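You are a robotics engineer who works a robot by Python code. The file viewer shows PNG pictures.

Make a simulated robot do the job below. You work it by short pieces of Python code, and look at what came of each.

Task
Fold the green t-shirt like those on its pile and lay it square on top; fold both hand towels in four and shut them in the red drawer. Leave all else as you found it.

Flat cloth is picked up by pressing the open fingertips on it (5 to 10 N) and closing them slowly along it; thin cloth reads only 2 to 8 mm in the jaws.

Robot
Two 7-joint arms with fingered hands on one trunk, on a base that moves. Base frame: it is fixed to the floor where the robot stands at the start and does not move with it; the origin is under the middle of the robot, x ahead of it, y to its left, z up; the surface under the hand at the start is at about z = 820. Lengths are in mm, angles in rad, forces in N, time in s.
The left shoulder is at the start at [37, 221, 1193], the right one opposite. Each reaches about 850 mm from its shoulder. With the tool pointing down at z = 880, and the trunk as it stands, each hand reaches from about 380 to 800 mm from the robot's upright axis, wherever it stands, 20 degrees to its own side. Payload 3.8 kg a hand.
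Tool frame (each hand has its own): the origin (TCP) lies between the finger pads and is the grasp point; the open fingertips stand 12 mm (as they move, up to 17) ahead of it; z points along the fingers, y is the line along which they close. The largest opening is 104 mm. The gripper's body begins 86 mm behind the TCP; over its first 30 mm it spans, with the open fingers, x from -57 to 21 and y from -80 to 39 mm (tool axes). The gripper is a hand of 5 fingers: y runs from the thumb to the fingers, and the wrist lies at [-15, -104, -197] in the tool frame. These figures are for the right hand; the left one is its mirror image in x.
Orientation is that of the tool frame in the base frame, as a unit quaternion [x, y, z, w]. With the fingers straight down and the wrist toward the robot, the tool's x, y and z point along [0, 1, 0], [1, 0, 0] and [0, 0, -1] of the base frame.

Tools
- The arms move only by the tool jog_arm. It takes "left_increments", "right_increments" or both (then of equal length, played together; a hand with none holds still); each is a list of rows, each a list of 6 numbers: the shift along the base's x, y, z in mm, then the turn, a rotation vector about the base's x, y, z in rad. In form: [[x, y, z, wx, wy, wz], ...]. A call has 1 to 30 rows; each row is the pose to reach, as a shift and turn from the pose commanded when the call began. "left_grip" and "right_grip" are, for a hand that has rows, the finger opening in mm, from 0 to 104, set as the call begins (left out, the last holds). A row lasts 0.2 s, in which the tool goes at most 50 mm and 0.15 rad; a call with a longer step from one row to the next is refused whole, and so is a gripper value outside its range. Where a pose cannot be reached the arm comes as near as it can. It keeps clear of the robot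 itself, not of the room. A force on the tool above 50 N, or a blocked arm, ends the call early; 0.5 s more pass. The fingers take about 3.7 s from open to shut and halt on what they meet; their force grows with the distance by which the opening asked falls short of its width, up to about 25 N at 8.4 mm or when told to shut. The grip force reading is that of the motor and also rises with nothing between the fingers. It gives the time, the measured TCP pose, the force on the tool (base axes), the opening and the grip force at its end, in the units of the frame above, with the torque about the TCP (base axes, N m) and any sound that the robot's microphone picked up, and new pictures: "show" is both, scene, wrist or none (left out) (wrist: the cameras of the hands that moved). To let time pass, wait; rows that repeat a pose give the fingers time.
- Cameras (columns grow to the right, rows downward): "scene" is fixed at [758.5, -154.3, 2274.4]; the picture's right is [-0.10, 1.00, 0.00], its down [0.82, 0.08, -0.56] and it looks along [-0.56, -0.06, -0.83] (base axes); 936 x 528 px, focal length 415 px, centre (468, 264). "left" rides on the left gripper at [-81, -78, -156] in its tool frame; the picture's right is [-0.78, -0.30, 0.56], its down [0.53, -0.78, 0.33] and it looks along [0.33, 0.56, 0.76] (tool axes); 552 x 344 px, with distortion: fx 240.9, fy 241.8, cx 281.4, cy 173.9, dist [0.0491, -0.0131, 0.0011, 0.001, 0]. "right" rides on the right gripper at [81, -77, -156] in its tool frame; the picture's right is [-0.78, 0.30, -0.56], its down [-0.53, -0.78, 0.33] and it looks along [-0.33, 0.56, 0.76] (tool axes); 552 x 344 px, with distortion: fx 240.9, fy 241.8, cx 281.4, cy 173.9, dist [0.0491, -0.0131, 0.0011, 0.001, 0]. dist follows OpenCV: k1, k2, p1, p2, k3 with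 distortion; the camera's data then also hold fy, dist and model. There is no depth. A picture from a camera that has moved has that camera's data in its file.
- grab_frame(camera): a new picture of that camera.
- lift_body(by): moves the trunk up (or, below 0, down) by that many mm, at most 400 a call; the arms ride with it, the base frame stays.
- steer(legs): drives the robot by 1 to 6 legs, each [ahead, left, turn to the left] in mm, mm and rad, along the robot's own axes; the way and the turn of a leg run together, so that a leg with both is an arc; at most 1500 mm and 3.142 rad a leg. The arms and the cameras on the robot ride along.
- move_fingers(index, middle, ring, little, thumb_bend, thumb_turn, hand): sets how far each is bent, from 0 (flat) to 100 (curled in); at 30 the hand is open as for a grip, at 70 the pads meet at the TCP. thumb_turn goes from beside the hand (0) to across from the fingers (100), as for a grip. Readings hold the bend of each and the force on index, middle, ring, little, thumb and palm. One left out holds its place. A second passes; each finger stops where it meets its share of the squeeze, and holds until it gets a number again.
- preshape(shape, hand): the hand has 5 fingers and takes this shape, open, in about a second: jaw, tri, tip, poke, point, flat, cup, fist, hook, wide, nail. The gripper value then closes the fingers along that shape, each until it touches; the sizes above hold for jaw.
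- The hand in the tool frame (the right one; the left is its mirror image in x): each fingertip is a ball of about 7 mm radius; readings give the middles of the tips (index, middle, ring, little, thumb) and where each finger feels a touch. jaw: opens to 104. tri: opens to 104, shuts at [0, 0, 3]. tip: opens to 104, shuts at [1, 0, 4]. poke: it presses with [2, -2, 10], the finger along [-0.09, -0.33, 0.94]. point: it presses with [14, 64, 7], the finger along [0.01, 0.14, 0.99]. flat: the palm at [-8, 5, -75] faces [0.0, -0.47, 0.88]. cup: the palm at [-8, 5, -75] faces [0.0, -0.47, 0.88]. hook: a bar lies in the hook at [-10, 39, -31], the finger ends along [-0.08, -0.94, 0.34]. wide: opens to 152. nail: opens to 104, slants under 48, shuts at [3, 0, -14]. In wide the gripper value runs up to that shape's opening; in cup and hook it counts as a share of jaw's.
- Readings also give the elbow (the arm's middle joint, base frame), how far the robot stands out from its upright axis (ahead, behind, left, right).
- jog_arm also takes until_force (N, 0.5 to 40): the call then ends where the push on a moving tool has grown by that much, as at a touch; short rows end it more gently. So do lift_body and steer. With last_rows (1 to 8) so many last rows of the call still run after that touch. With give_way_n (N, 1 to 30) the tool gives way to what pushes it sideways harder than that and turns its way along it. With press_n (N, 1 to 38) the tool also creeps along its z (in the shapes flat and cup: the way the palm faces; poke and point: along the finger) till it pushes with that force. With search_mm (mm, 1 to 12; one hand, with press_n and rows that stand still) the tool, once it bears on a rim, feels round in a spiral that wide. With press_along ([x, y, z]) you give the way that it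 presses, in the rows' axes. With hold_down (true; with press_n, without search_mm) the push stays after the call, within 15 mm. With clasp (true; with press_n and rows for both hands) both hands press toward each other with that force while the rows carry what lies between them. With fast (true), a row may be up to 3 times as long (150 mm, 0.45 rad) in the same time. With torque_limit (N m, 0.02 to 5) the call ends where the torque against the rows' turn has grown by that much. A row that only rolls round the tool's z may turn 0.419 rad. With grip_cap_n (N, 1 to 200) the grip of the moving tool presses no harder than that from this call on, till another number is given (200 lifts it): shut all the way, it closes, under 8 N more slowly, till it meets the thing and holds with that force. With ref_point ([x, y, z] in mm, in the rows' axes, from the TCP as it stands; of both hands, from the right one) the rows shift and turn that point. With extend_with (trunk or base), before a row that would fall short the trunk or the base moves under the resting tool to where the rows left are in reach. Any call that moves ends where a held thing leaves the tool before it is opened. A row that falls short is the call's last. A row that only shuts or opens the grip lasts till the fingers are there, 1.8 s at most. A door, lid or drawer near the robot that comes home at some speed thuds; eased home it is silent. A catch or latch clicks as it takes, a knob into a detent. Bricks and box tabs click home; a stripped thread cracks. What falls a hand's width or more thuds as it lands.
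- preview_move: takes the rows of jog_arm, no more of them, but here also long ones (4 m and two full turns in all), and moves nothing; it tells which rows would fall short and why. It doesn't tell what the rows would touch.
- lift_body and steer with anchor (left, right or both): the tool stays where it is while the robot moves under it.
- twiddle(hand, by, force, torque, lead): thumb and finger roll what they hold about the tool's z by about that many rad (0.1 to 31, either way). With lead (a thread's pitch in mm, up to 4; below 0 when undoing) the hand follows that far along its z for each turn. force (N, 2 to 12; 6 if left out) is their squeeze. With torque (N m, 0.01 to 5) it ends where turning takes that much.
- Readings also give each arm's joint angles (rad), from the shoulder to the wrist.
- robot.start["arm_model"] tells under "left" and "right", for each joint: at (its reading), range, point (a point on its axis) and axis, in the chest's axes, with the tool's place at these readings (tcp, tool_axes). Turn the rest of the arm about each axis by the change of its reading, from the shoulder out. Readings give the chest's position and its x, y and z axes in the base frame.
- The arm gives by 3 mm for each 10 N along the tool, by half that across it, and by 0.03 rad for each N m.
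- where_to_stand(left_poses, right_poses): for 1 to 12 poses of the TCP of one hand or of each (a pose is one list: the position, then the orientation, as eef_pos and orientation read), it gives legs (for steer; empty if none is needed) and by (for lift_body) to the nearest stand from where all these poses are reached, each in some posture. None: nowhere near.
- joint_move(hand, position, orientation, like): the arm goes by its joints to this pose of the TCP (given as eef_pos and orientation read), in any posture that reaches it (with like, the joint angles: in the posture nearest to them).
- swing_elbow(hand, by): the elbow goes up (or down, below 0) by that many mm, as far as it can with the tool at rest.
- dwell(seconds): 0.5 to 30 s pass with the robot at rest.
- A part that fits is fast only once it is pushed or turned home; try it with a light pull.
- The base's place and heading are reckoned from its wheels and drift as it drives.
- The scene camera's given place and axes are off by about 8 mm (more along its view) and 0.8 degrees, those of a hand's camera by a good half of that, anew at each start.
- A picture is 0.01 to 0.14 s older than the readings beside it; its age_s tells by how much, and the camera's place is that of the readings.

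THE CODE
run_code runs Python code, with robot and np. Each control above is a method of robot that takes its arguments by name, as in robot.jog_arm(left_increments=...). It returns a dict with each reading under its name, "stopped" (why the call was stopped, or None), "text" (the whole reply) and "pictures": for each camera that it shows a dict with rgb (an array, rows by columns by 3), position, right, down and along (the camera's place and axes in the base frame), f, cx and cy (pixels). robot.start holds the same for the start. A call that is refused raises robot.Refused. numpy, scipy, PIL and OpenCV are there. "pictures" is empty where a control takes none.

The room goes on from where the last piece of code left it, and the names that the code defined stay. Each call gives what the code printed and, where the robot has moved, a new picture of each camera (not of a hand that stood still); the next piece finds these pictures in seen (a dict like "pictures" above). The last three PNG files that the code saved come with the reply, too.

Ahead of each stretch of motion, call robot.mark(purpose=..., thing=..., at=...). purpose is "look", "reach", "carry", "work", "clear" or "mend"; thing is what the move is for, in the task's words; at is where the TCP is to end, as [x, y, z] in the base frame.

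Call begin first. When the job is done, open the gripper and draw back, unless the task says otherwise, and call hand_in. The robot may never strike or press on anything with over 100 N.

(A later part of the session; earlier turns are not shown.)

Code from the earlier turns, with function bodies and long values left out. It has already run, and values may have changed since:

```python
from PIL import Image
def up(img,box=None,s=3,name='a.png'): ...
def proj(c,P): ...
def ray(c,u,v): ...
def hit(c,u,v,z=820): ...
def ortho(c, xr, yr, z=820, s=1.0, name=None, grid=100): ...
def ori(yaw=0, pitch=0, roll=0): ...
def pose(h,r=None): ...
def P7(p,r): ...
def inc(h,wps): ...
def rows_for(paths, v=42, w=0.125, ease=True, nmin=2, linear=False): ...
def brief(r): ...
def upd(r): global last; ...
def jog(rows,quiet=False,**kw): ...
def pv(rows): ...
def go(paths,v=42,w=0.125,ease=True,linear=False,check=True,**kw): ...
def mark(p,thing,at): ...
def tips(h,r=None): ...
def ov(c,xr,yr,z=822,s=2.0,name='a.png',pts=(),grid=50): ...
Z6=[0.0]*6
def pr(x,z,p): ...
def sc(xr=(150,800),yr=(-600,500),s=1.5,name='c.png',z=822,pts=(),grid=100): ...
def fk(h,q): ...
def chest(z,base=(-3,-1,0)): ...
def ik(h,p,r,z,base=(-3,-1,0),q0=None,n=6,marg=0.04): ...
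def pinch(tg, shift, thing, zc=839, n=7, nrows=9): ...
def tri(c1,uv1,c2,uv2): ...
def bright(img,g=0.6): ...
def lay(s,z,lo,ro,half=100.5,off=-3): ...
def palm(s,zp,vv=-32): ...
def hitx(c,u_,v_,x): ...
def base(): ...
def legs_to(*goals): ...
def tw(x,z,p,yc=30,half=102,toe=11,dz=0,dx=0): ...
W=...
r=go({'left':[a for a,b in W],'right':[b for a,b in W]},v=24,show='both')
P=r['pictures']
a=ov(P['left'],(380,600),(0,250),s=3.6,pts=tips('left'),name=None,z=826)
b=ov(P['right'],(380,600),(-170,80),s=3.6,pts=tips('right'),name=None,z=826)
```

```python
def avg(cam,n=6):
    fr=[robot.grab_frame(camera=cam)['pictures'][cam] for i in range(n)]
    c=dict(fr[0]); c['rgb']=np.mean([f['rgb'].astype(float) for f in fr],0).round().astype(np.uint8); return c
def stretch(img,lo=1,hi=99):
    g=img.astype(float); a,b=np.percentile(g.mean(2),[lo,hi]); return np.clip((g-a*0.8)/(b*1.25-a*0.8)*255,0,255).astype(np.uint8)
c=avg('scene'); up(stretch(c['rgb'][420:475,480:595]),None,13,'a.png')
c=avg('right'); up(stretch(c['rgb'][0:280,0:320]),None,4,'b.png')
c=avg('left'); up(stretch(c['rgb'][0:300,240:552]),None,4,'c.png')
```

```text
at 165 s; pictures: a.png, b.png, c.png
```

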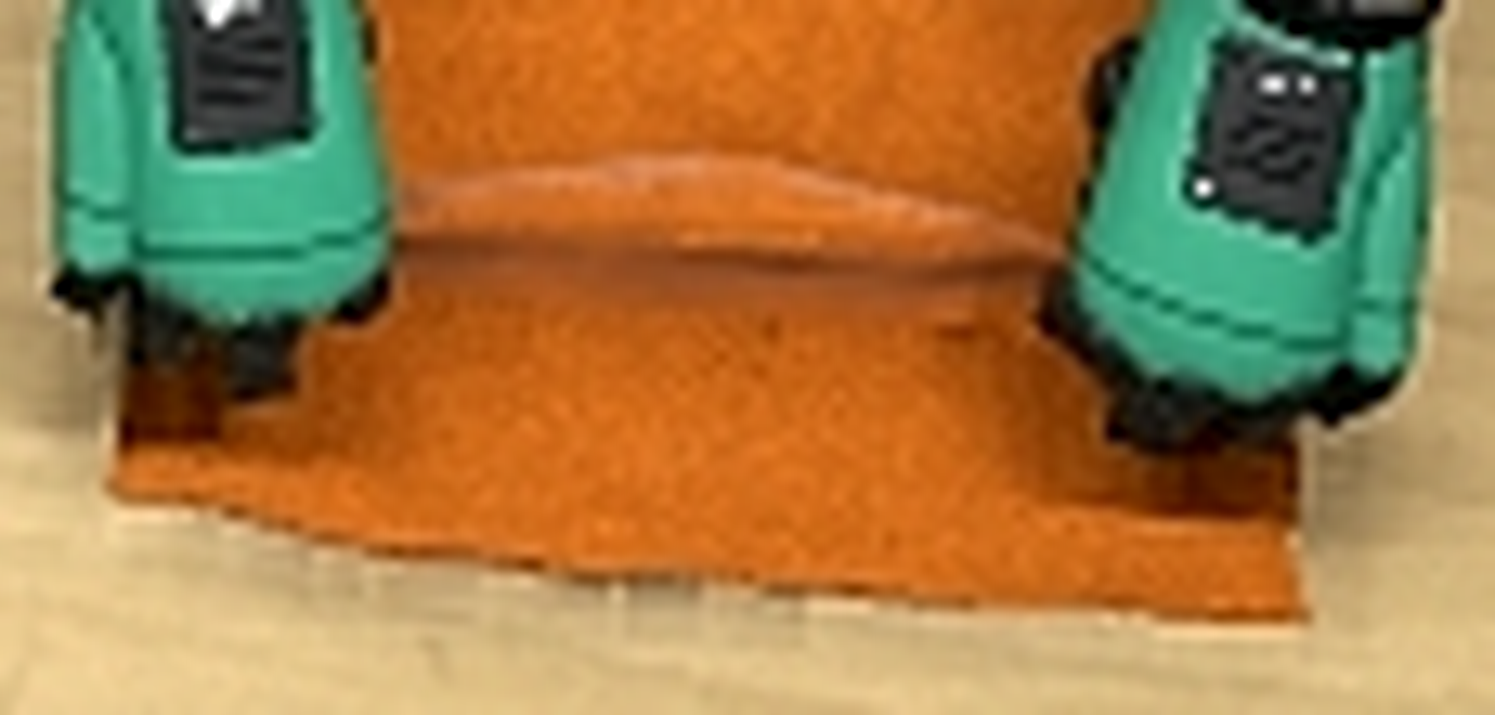

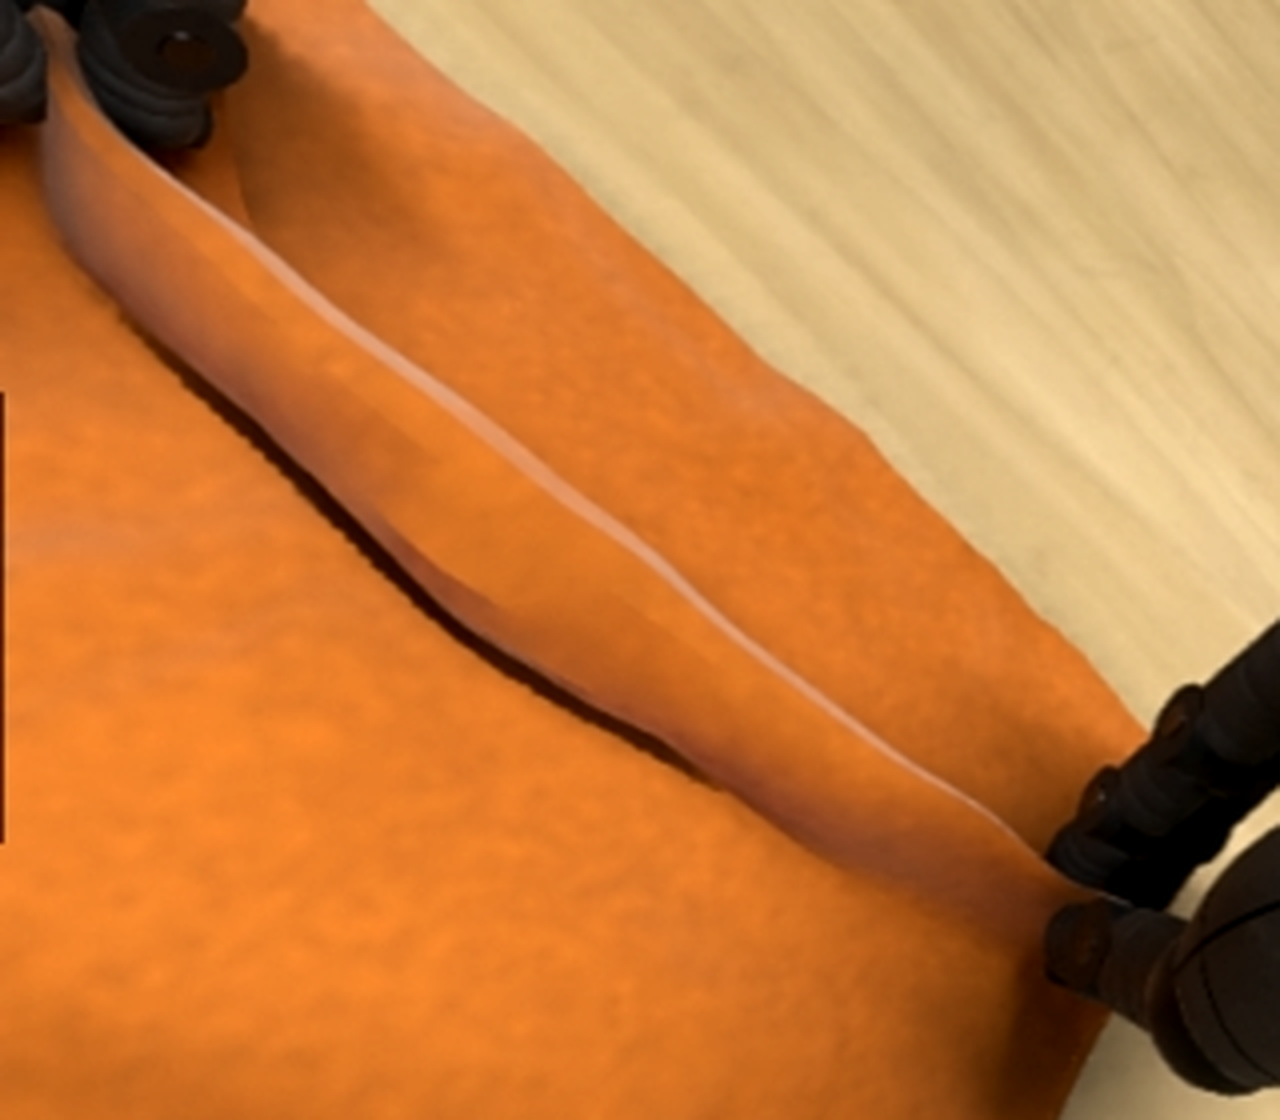

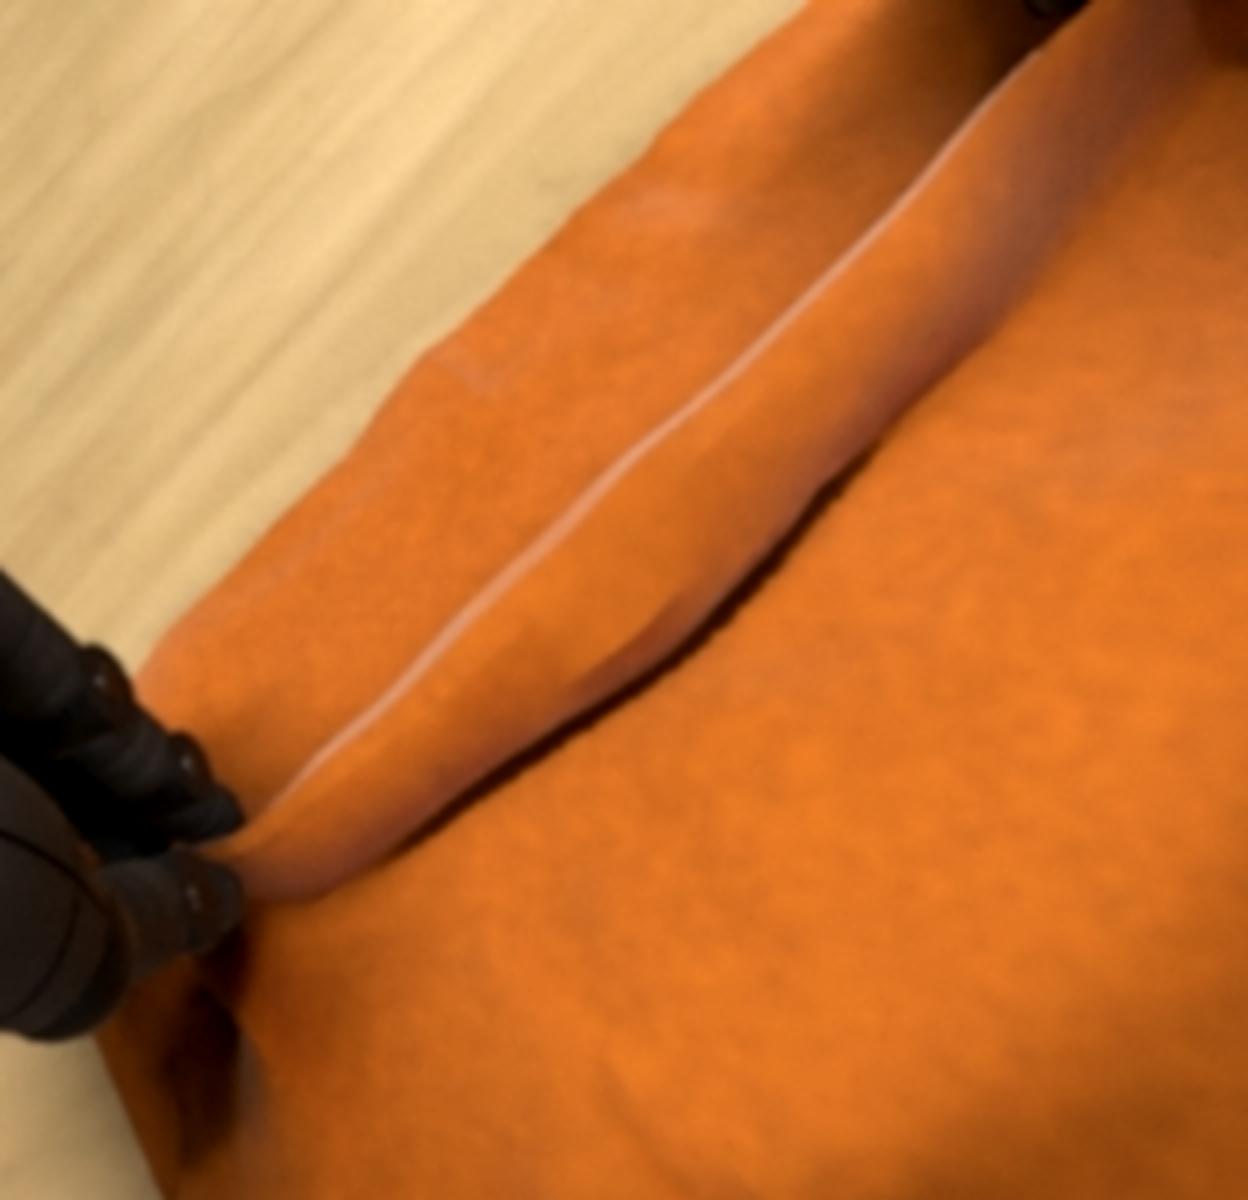

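```python
mark('work','orange hand towel',(490,137,836))
go({'left':[((465,139,839),ori(-8))],'right':[((472,-68,839),ori(8))]},v=10,quiet=True)
jog({'left':[Z6]*3,'right':[Z6]*3},press_n=3)
rw={h:[[24*min(1,(i+1)/8),sg*4*min(1,(i+1)/8),0,0,0,0] for i in range(9)] for h,sg in (('left',1),('right',-1))}
jog(rw,press_n=3,left_grip=44,right_grip=44)
mark('clear','orange hand towel',(470,260,1000))
r=go({'left':[((492,150,880),ori(-8)),((470,270,1000),ori(-10,5))],'right':[((498,-78,880),ori(8)),((430,-190,1000),ori(10,5))]})
c=sc(xr=(200,620),yr=(-200,300),s=3,z=826,grid=50)
```

```text
t=167.8 stopped=None base=[-180.8, 11.7, -0.002] chest=[-183.9, 12.5, 1199.9]
 left: p=[463.9, 137.5, 845.3] q=[0.754, 0.657, -0.001, 0.001] F=[-0.2, -2.3, 4.3] w=0.0 gf=24.9 ff=[0.1, 0.0, 0.1, 0.1, 0.0, 0.0] j=[1.274, 0.557, -1.424, 1.283, 0.838, -0.906, 0.773] el=[103.0, 362.0, 1101.0]
 right: p=[471.6, -67.5, 838.3] q=[0.657, 0.754, -0.001, -0.001] F=[0.1, 1.4, 2.0] w=0.0 gf=25.1 ff=[0.0, 0.1, 0.1, 0.1, 0.0, 0.1] j=[0.946, 0.248, -0.817, 1.157, 0.433, -1.103, 0.499] el=[85.9, -259.8, 1022.2]
 >> left joints allow a turn about the tool's z of: [1.222, -1.396]
 >> right joints allow a turn about the tool's z of: [1.222, -1.047]
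t=170.1 stopped=None base=[-180.8, 11.7, -0.002] chest=[-183.8, 12.7, 1200.0]
 left: p=[488.3, 143.1, 839.6] q=[0.754, 0.657, -0.001, 0.0] F=[0.2, -0.4, 1.4] w=22.9 gf=0.8 ff=[0.0, 0.1, 0.0, 0.0, 0.0, 0.0] j=[1.279, 0.483, -1.41, 1.122, 0.885, -0.859, 0.675] el=[112.0, 342.0, 1099.0]
 right: p=[495.8, -72.3, 834.4] q=[0.657, 0.754, -0.002, -0.002] F=[-1.0, -0.1, 2.2] w=44.4 gf=0.1 ff=[0.1, 0.0, 0.0, 0.0, 0.1, 0.0] j=[1.011, 0.187, -0.808, 0.979, 0.459, -1.035, 0.433] el=[98.9, -243.1, 1036.0]
 >> left joints allow a turn about the tool's z of: [0.873, -1.222]
 >> right joints allow a turn about the tool's z of: [0.873, -0.873]
t=172.6 stopped=None base=[-180.8, 11.7, -0.002] chest=[-183.3, 12.9, 1199.9]
 left: p=[470.1, 270.0, 999.2] q=[0.766, 0.641, 0.027, 0.032] F=[0.1, -0.4, -0.1] w=43.7 gf=0.1 ff=[0.0, 0.0, 0.0, 0.1, 0.0, 0.0] j=[1.429, 0.908, -1.267, 1.459, 1.14, -0.991, 0.419] el=[56.8, 445.2, 1159.0]
 right: p=[429.9, -188.5, 998.6] q=[0.644, 0.764, 0.032, 0.031] F=[0.2, 0.0, 0.1] w=43.7 gf=0.0 ff=[0.0, 0.0, 0.0, 0.0, 0.0, 0.0] j=[0.913, 0.628, -0.562, 1.686, 0.682, -1.377, 0.374] el=[51.1, -368.1, 1048.0]
 >> left joints allow a turn about the tool's z of: [1.222, -2.094]
 >> right joints allow a turn about the tool's z of: [1.222, -1.745]
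at 173 s; pictures: scene, right, left, c.png
```

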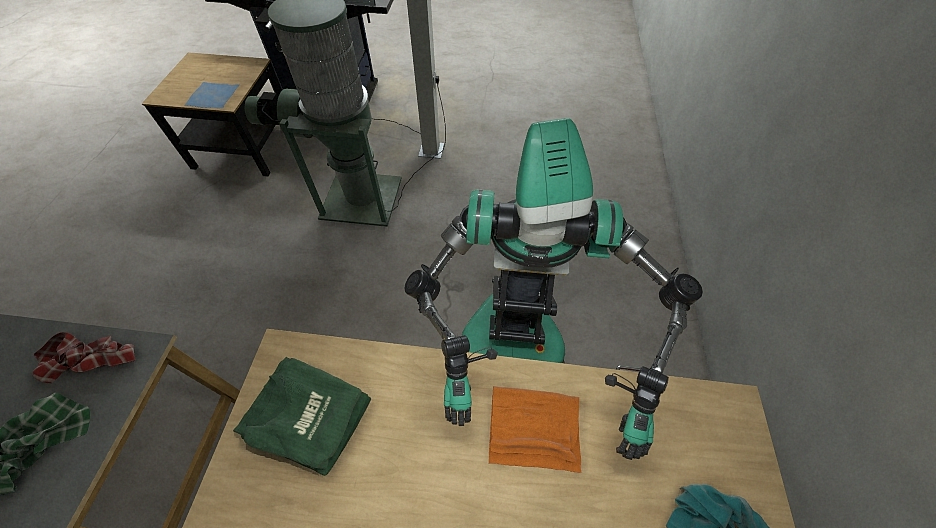

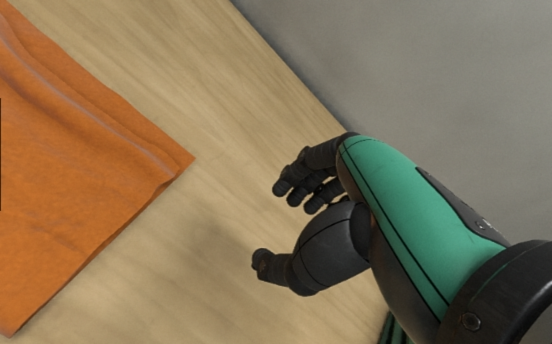

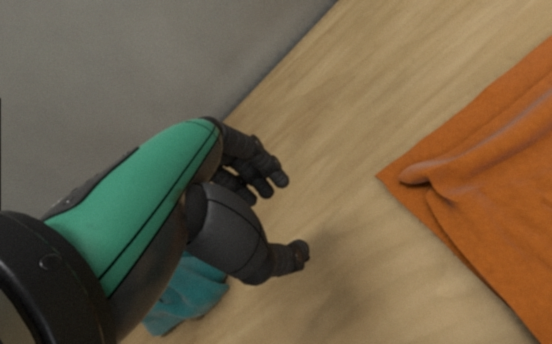

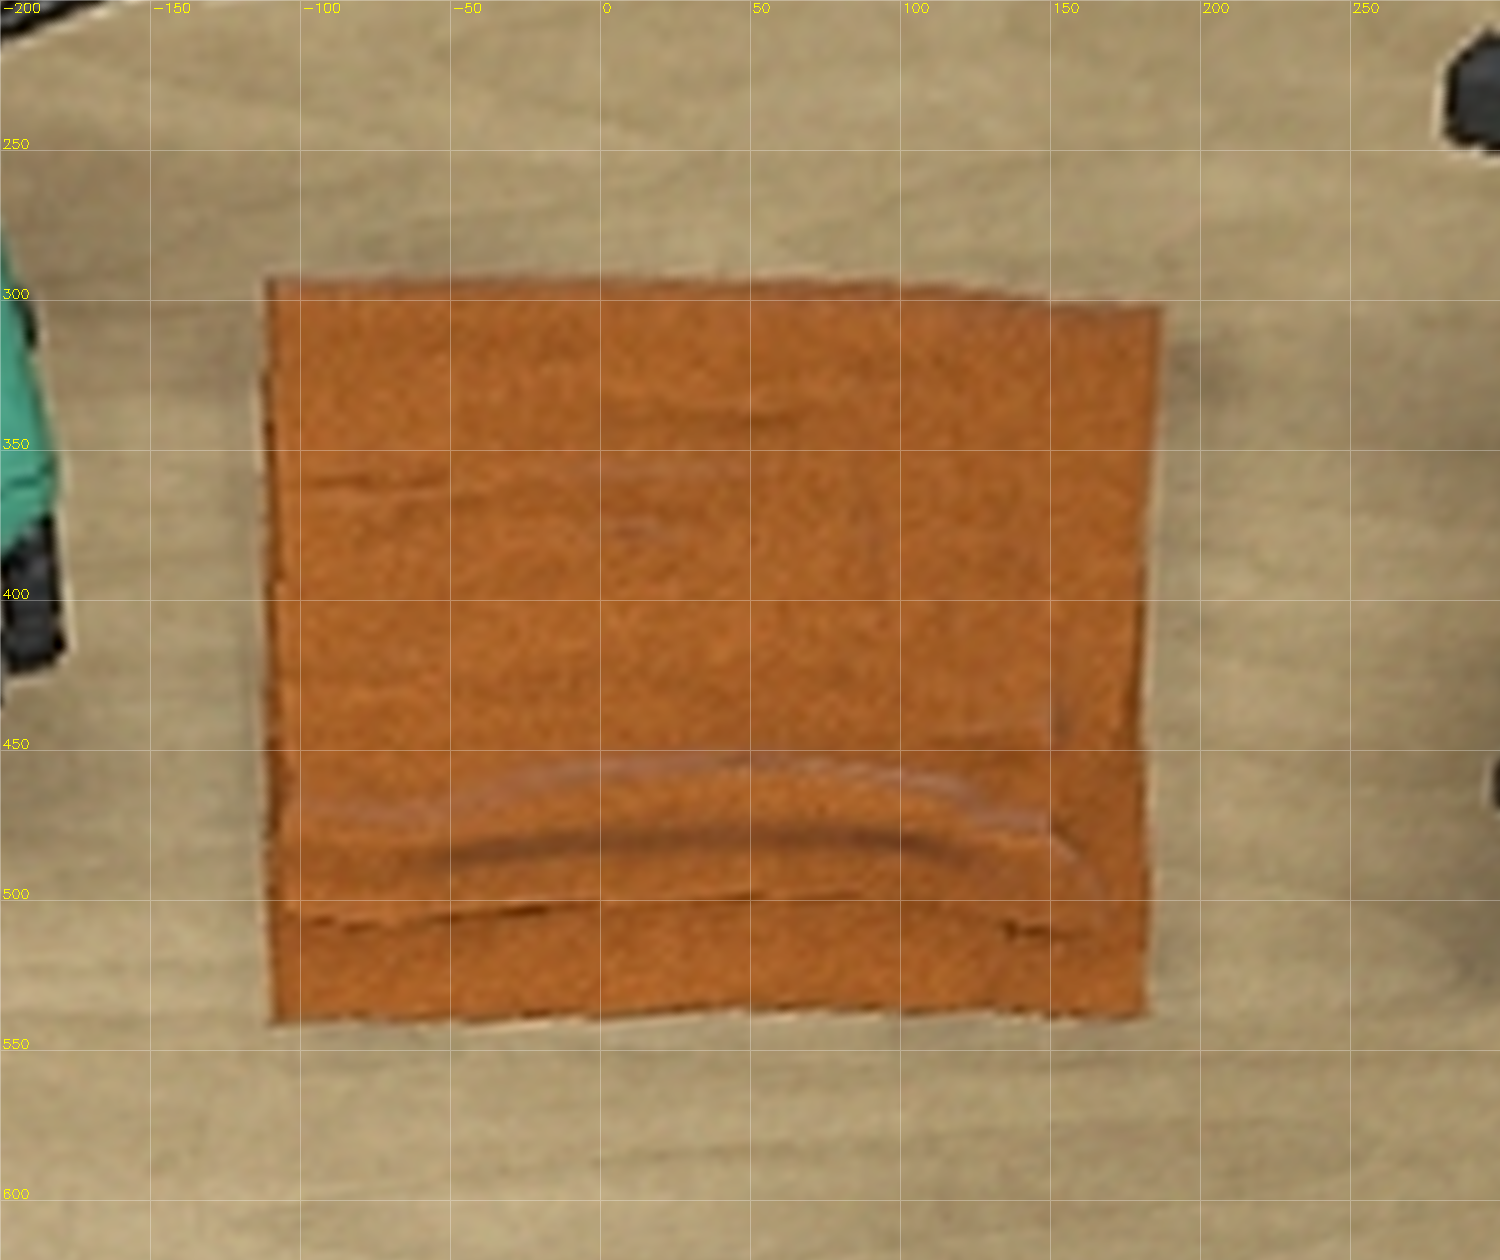

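```python
E1={k:avg(k) for k in('left','right','scene')}
up(stretch(E1['left']['rgb'][80:344,350:552]),None,5,'a.png')
up(stretch(E1['right']['rgb'][0:260,0:220]),None,5,'b.png')
a=ov(E1['left'],(380,580),(50,230),s=5,name=None,z=828,grid=20); b=ov(E1['scene'],(380,580),(50,230),s=5,name=None,z=828,grid=20)
Image.fromarray(stretch(np.hstack([a,b]))).save('c.png')
```

```text
at 173 s; pictures: a.png, b.png, c.png
```

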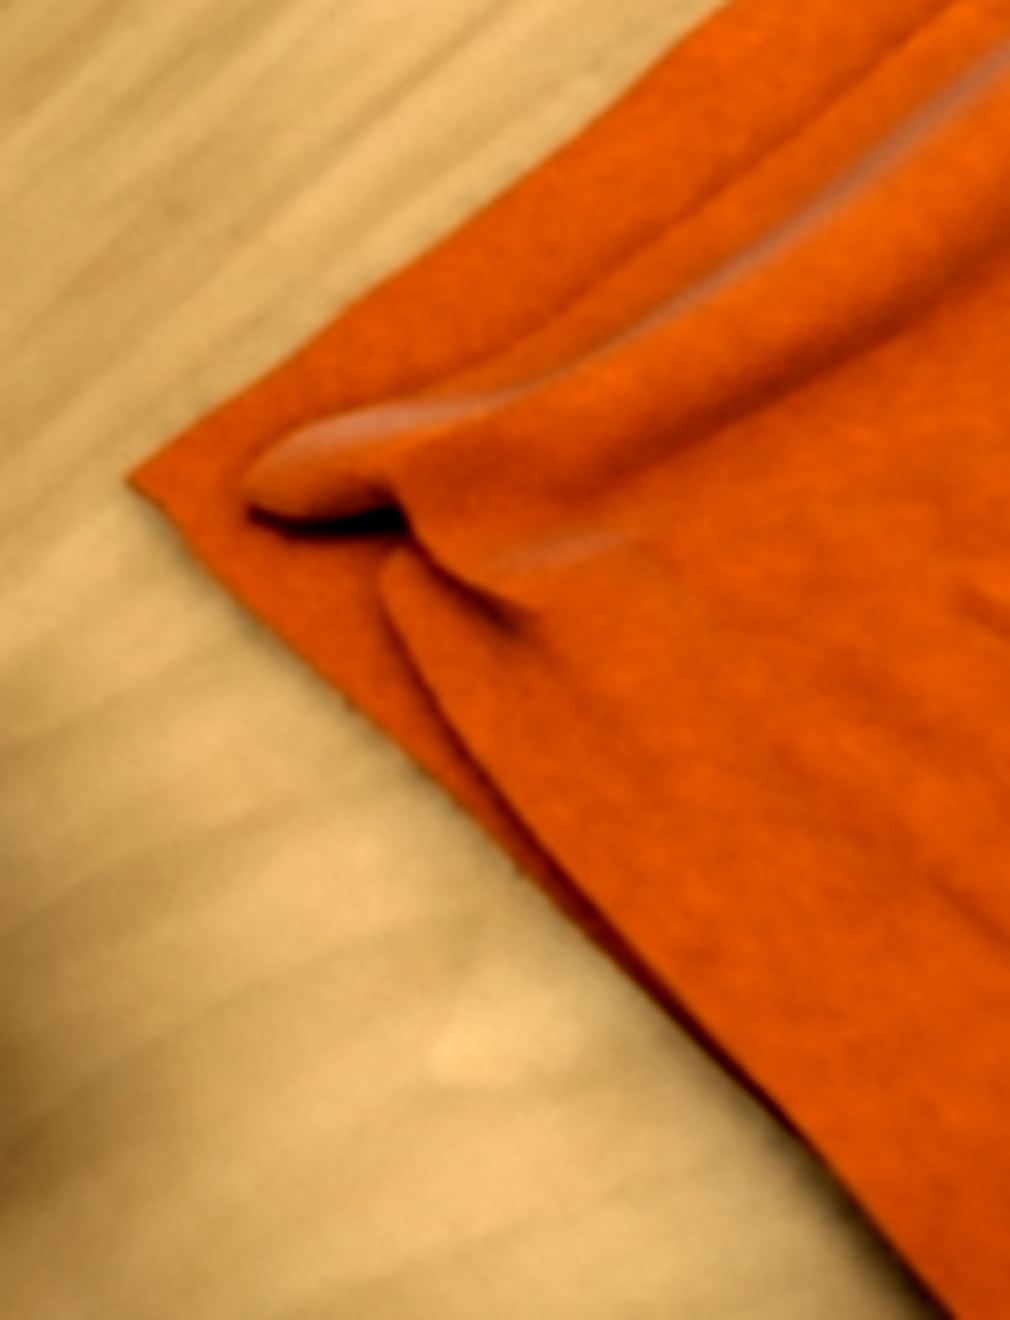

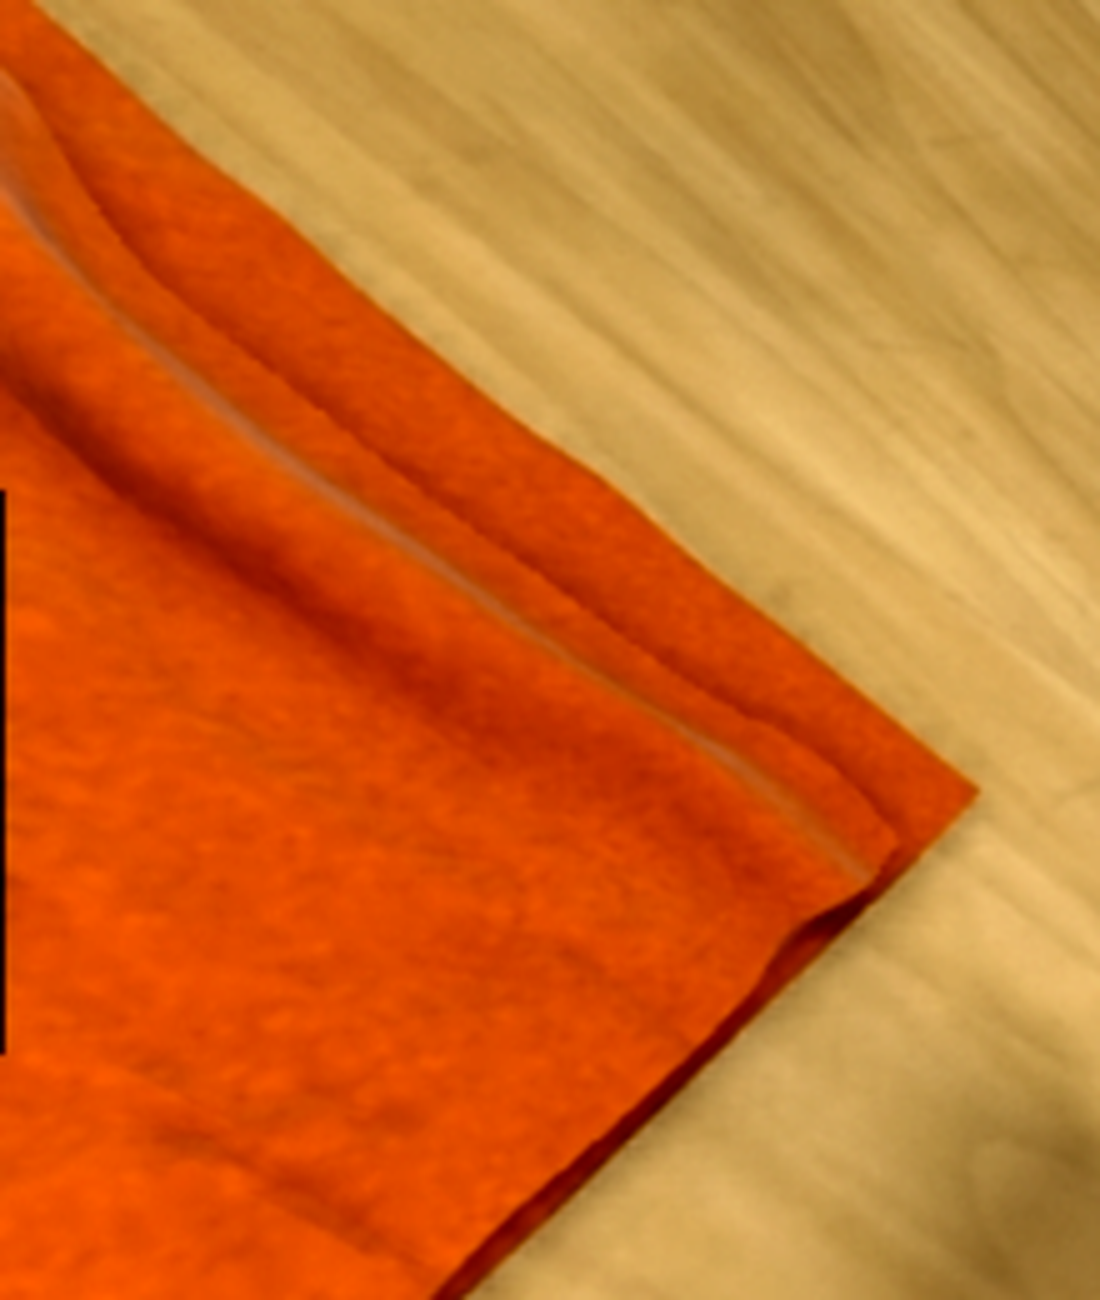

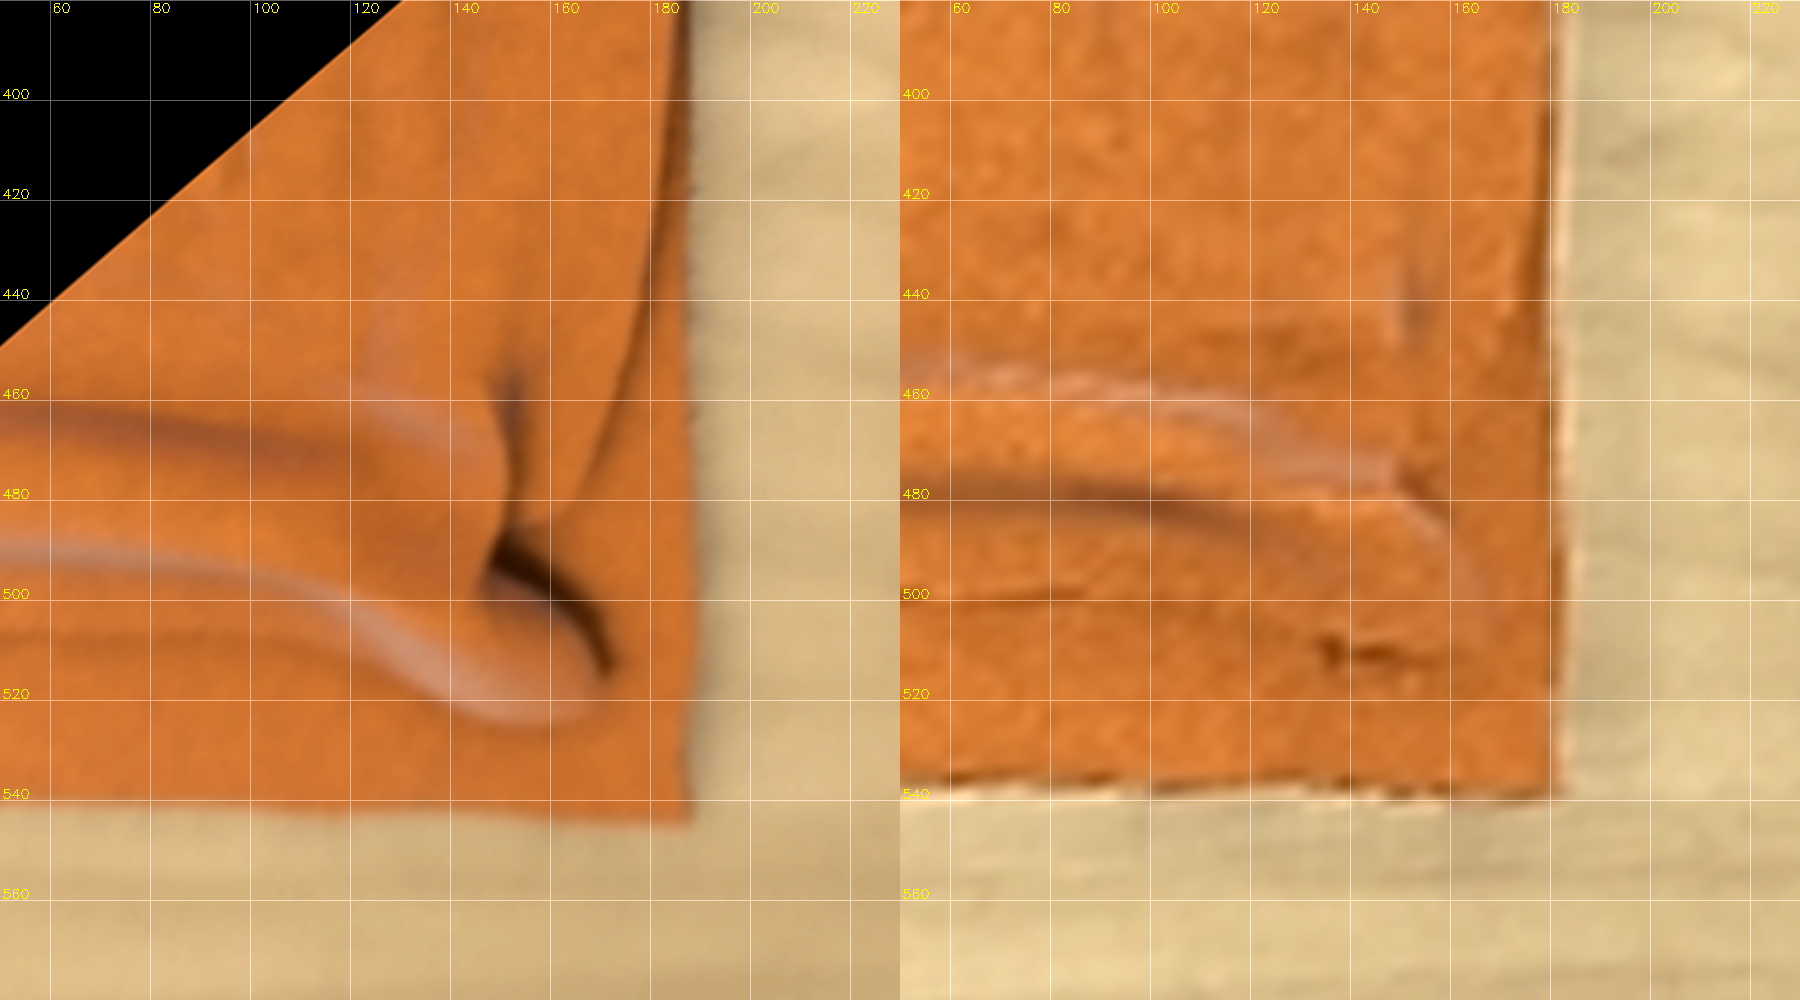

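```python
a=ov(E1['right'],(400,580),(-130,130),s=5,name=None,z=834,grid=20); 
Image.fromarray(stretch(a)).save('a.png')
a=ov(E1['left'],(400,580),(-30,230),s=5,name=None,z=834,grid=20); 
Image.fromarray(stretch(a)).save('b.png')
```

```text
at 173 s; pictures: a.png, b.png
```

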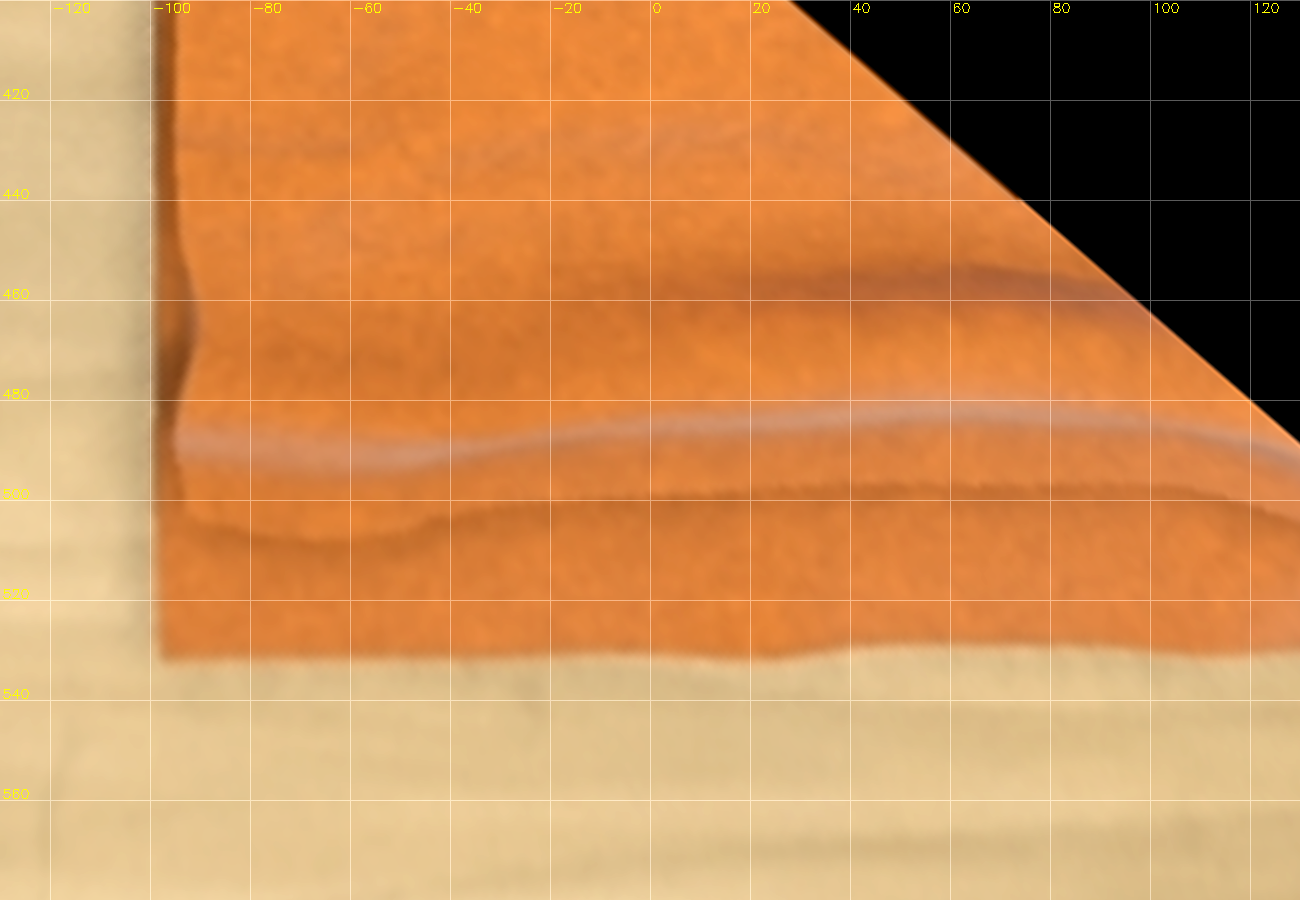

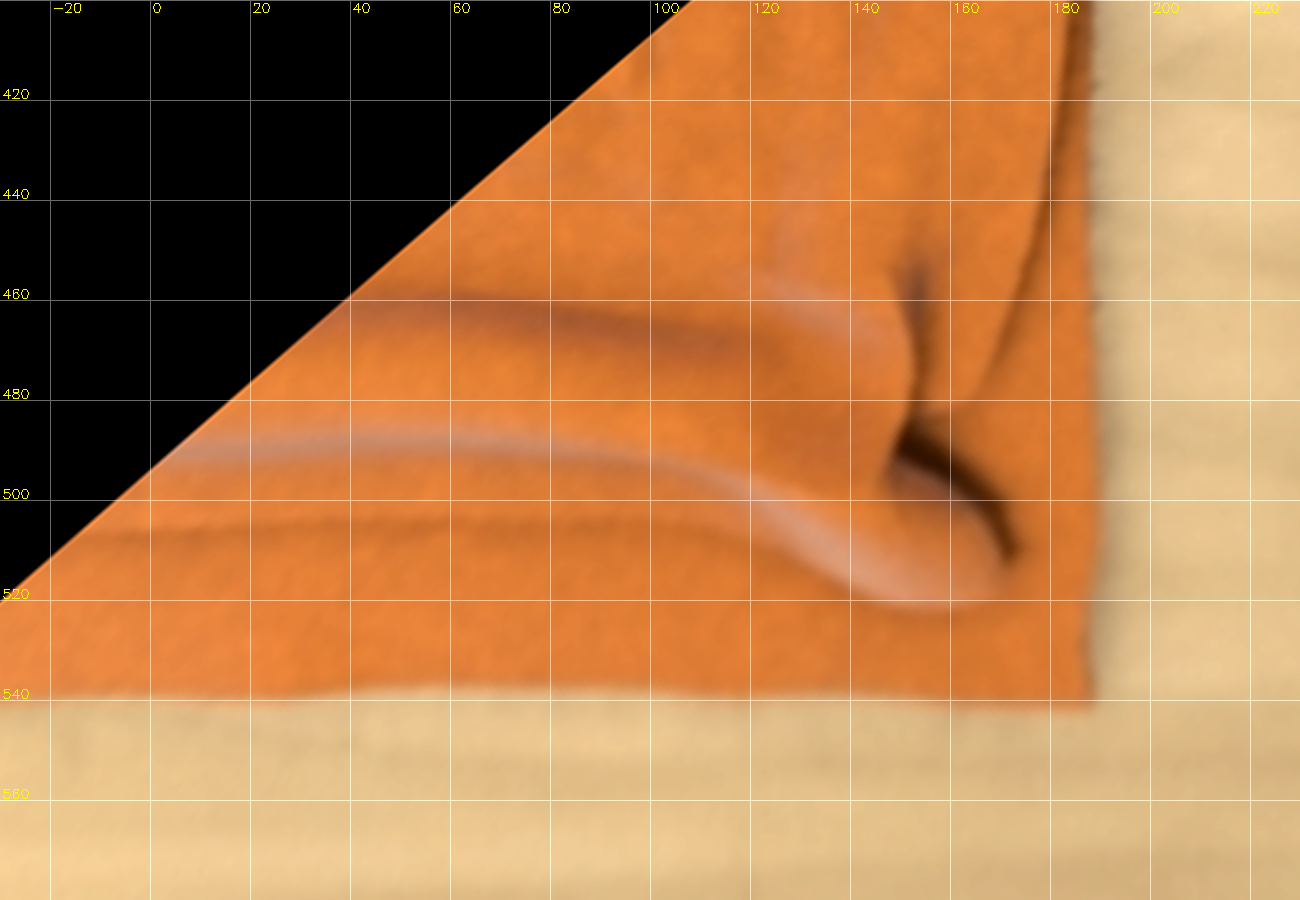

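```python
mark('mend','orange hand towel',(480,105,836))
go({'left':[((478,135,905),ori(-18)),((480,105,862),ori(-21)),((480,105,836.5),ori(-21))],'right':[((470,-75,905),ori(16)),((478,-52,862),ori(18)),((478,-52,835.5),ori(18))]},v=32,left_grip=28,right_grip=28)
jog({'left':[Z6]*3,'right':[Z6]*3},left_grip=0,right_grip=0)
r=go({'left':[((484,106,895),ori(-20))],'right':[((482,-53,895),ori(17))]},v=16,show='both')
c=sc(xr=(200,620),yr=(-200,300),s=3,z=826,grid=50)
```

```text
t=175.2 stopped=None base=[-180.8, 11.7, -0.002] chest=[-183.7, 12.8, 1200.7]
 left: p=[480.0, 105.2, 837.4] q=[0.824, 0.567, 0.001, 0.003] F=[0.2, -0.2, 2.7] w=27.8 gf=0.1 ff=[0.0, 0.1, 0.0, 0.0, 0.0, 0.0] j=[1.258, 0.443, -1.382, 1.101, 1.0, -0.799, 0.403] el=[113.9, 330.9, 1093.8]
 right: p=[477.4, -51.8, 836.1] q=[0.586, 0.81, 0.0, -0.002] F=[0.6, 0.0, 2.0] w=27.4 gf=0.0 ff=[0.0, 0.0, 0.0, 0.0, 0.1, 0.1] j=[0.965, 0.206, -0.787, 1.065, 0.55, -1.033, 0.246] el=[91.0, -249.0, 1026.9]
 >> left joints allow a turn about the tool's z of: [0.698, -1.396]
 >> right joints allow a turn about the tool's z of: [1.222, -0.873]
t=177.5 stopped=None base=[-180.8, 11.6, -0.002] chest=[-184.5, 12.5, 1200.7]
 left: p=[479.0, 103.3, 838.6] q=[0.824, 0.566, 0.001, 0.004] F=[-0.8, -2.8, 3.6] w=0.0 gf=25.4 ff=[0.0, 0.1, 0.0, 0.1, 0.0, 0.1] j=[1.258, 0.442, -1.382, 1.103, 1.0, -0.801, 0.407] el=[113.9, 330.9, 1093.8]
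 right: p=[477.4, -51.5, 837.7] q=[0.586, 0.81, 0.001, -0.003] F=[0.0, 1.7, 3.6] w=0.0 gf=25.5 ff=[0.0, 0.1, 0.0, 0.0, 0.0, 0.0] j=[0.967, 0.206, -0.785, 1.066, 0.55, -1.035, 0.248] el=[91.0, -248.9, 1028.0]
 >> left joints allow a turn about the tool's z of: [0.698, -1.396]
 >> right joints allow a turn about the tool's z of: [1.222, -0.873]
t=179.1 stopped=None base=[-180.8, 11.7, -0.002] chest=[-183.1, 12.7, 1199.6]
 left: p=[484.9, 106.9, 892.9] q=[0.818, 0.575, -0.003, -0.004] F=[-0.2, -3.8, -0.2] w=0.0 gf=24.7 ff=[0.1, 0.1, 0.0, 0.0, 0.0, 0.0] j=[1.356, 0.469, -1.374, 1.162, 1.052, -0.915, 0.422] el=[120.0, 339.1, 1119.1]
 right: p=[482.4, -52.4, 893.9] q=[0.594, 0.804, -0.001, -0.001] F=[-0.2, 4.2, 0.4] w=0.0 gf=25.0 ff=[0.1, 0.1, 0.0, 0.0, 0.0, 0.1] j=[1.044, 0.23, -0.787, 1.147, 0.578, -1.161, 0.291] el=[103.1, -256.1, 1045.9]
 >> left joints allow a turn about the tool's z of: [0.873, -1.396]
 >> right joints allow a turn about the tool's z of: [1.222, -0.873]
at 179 s; pictures: scene, right, left, c.png
```

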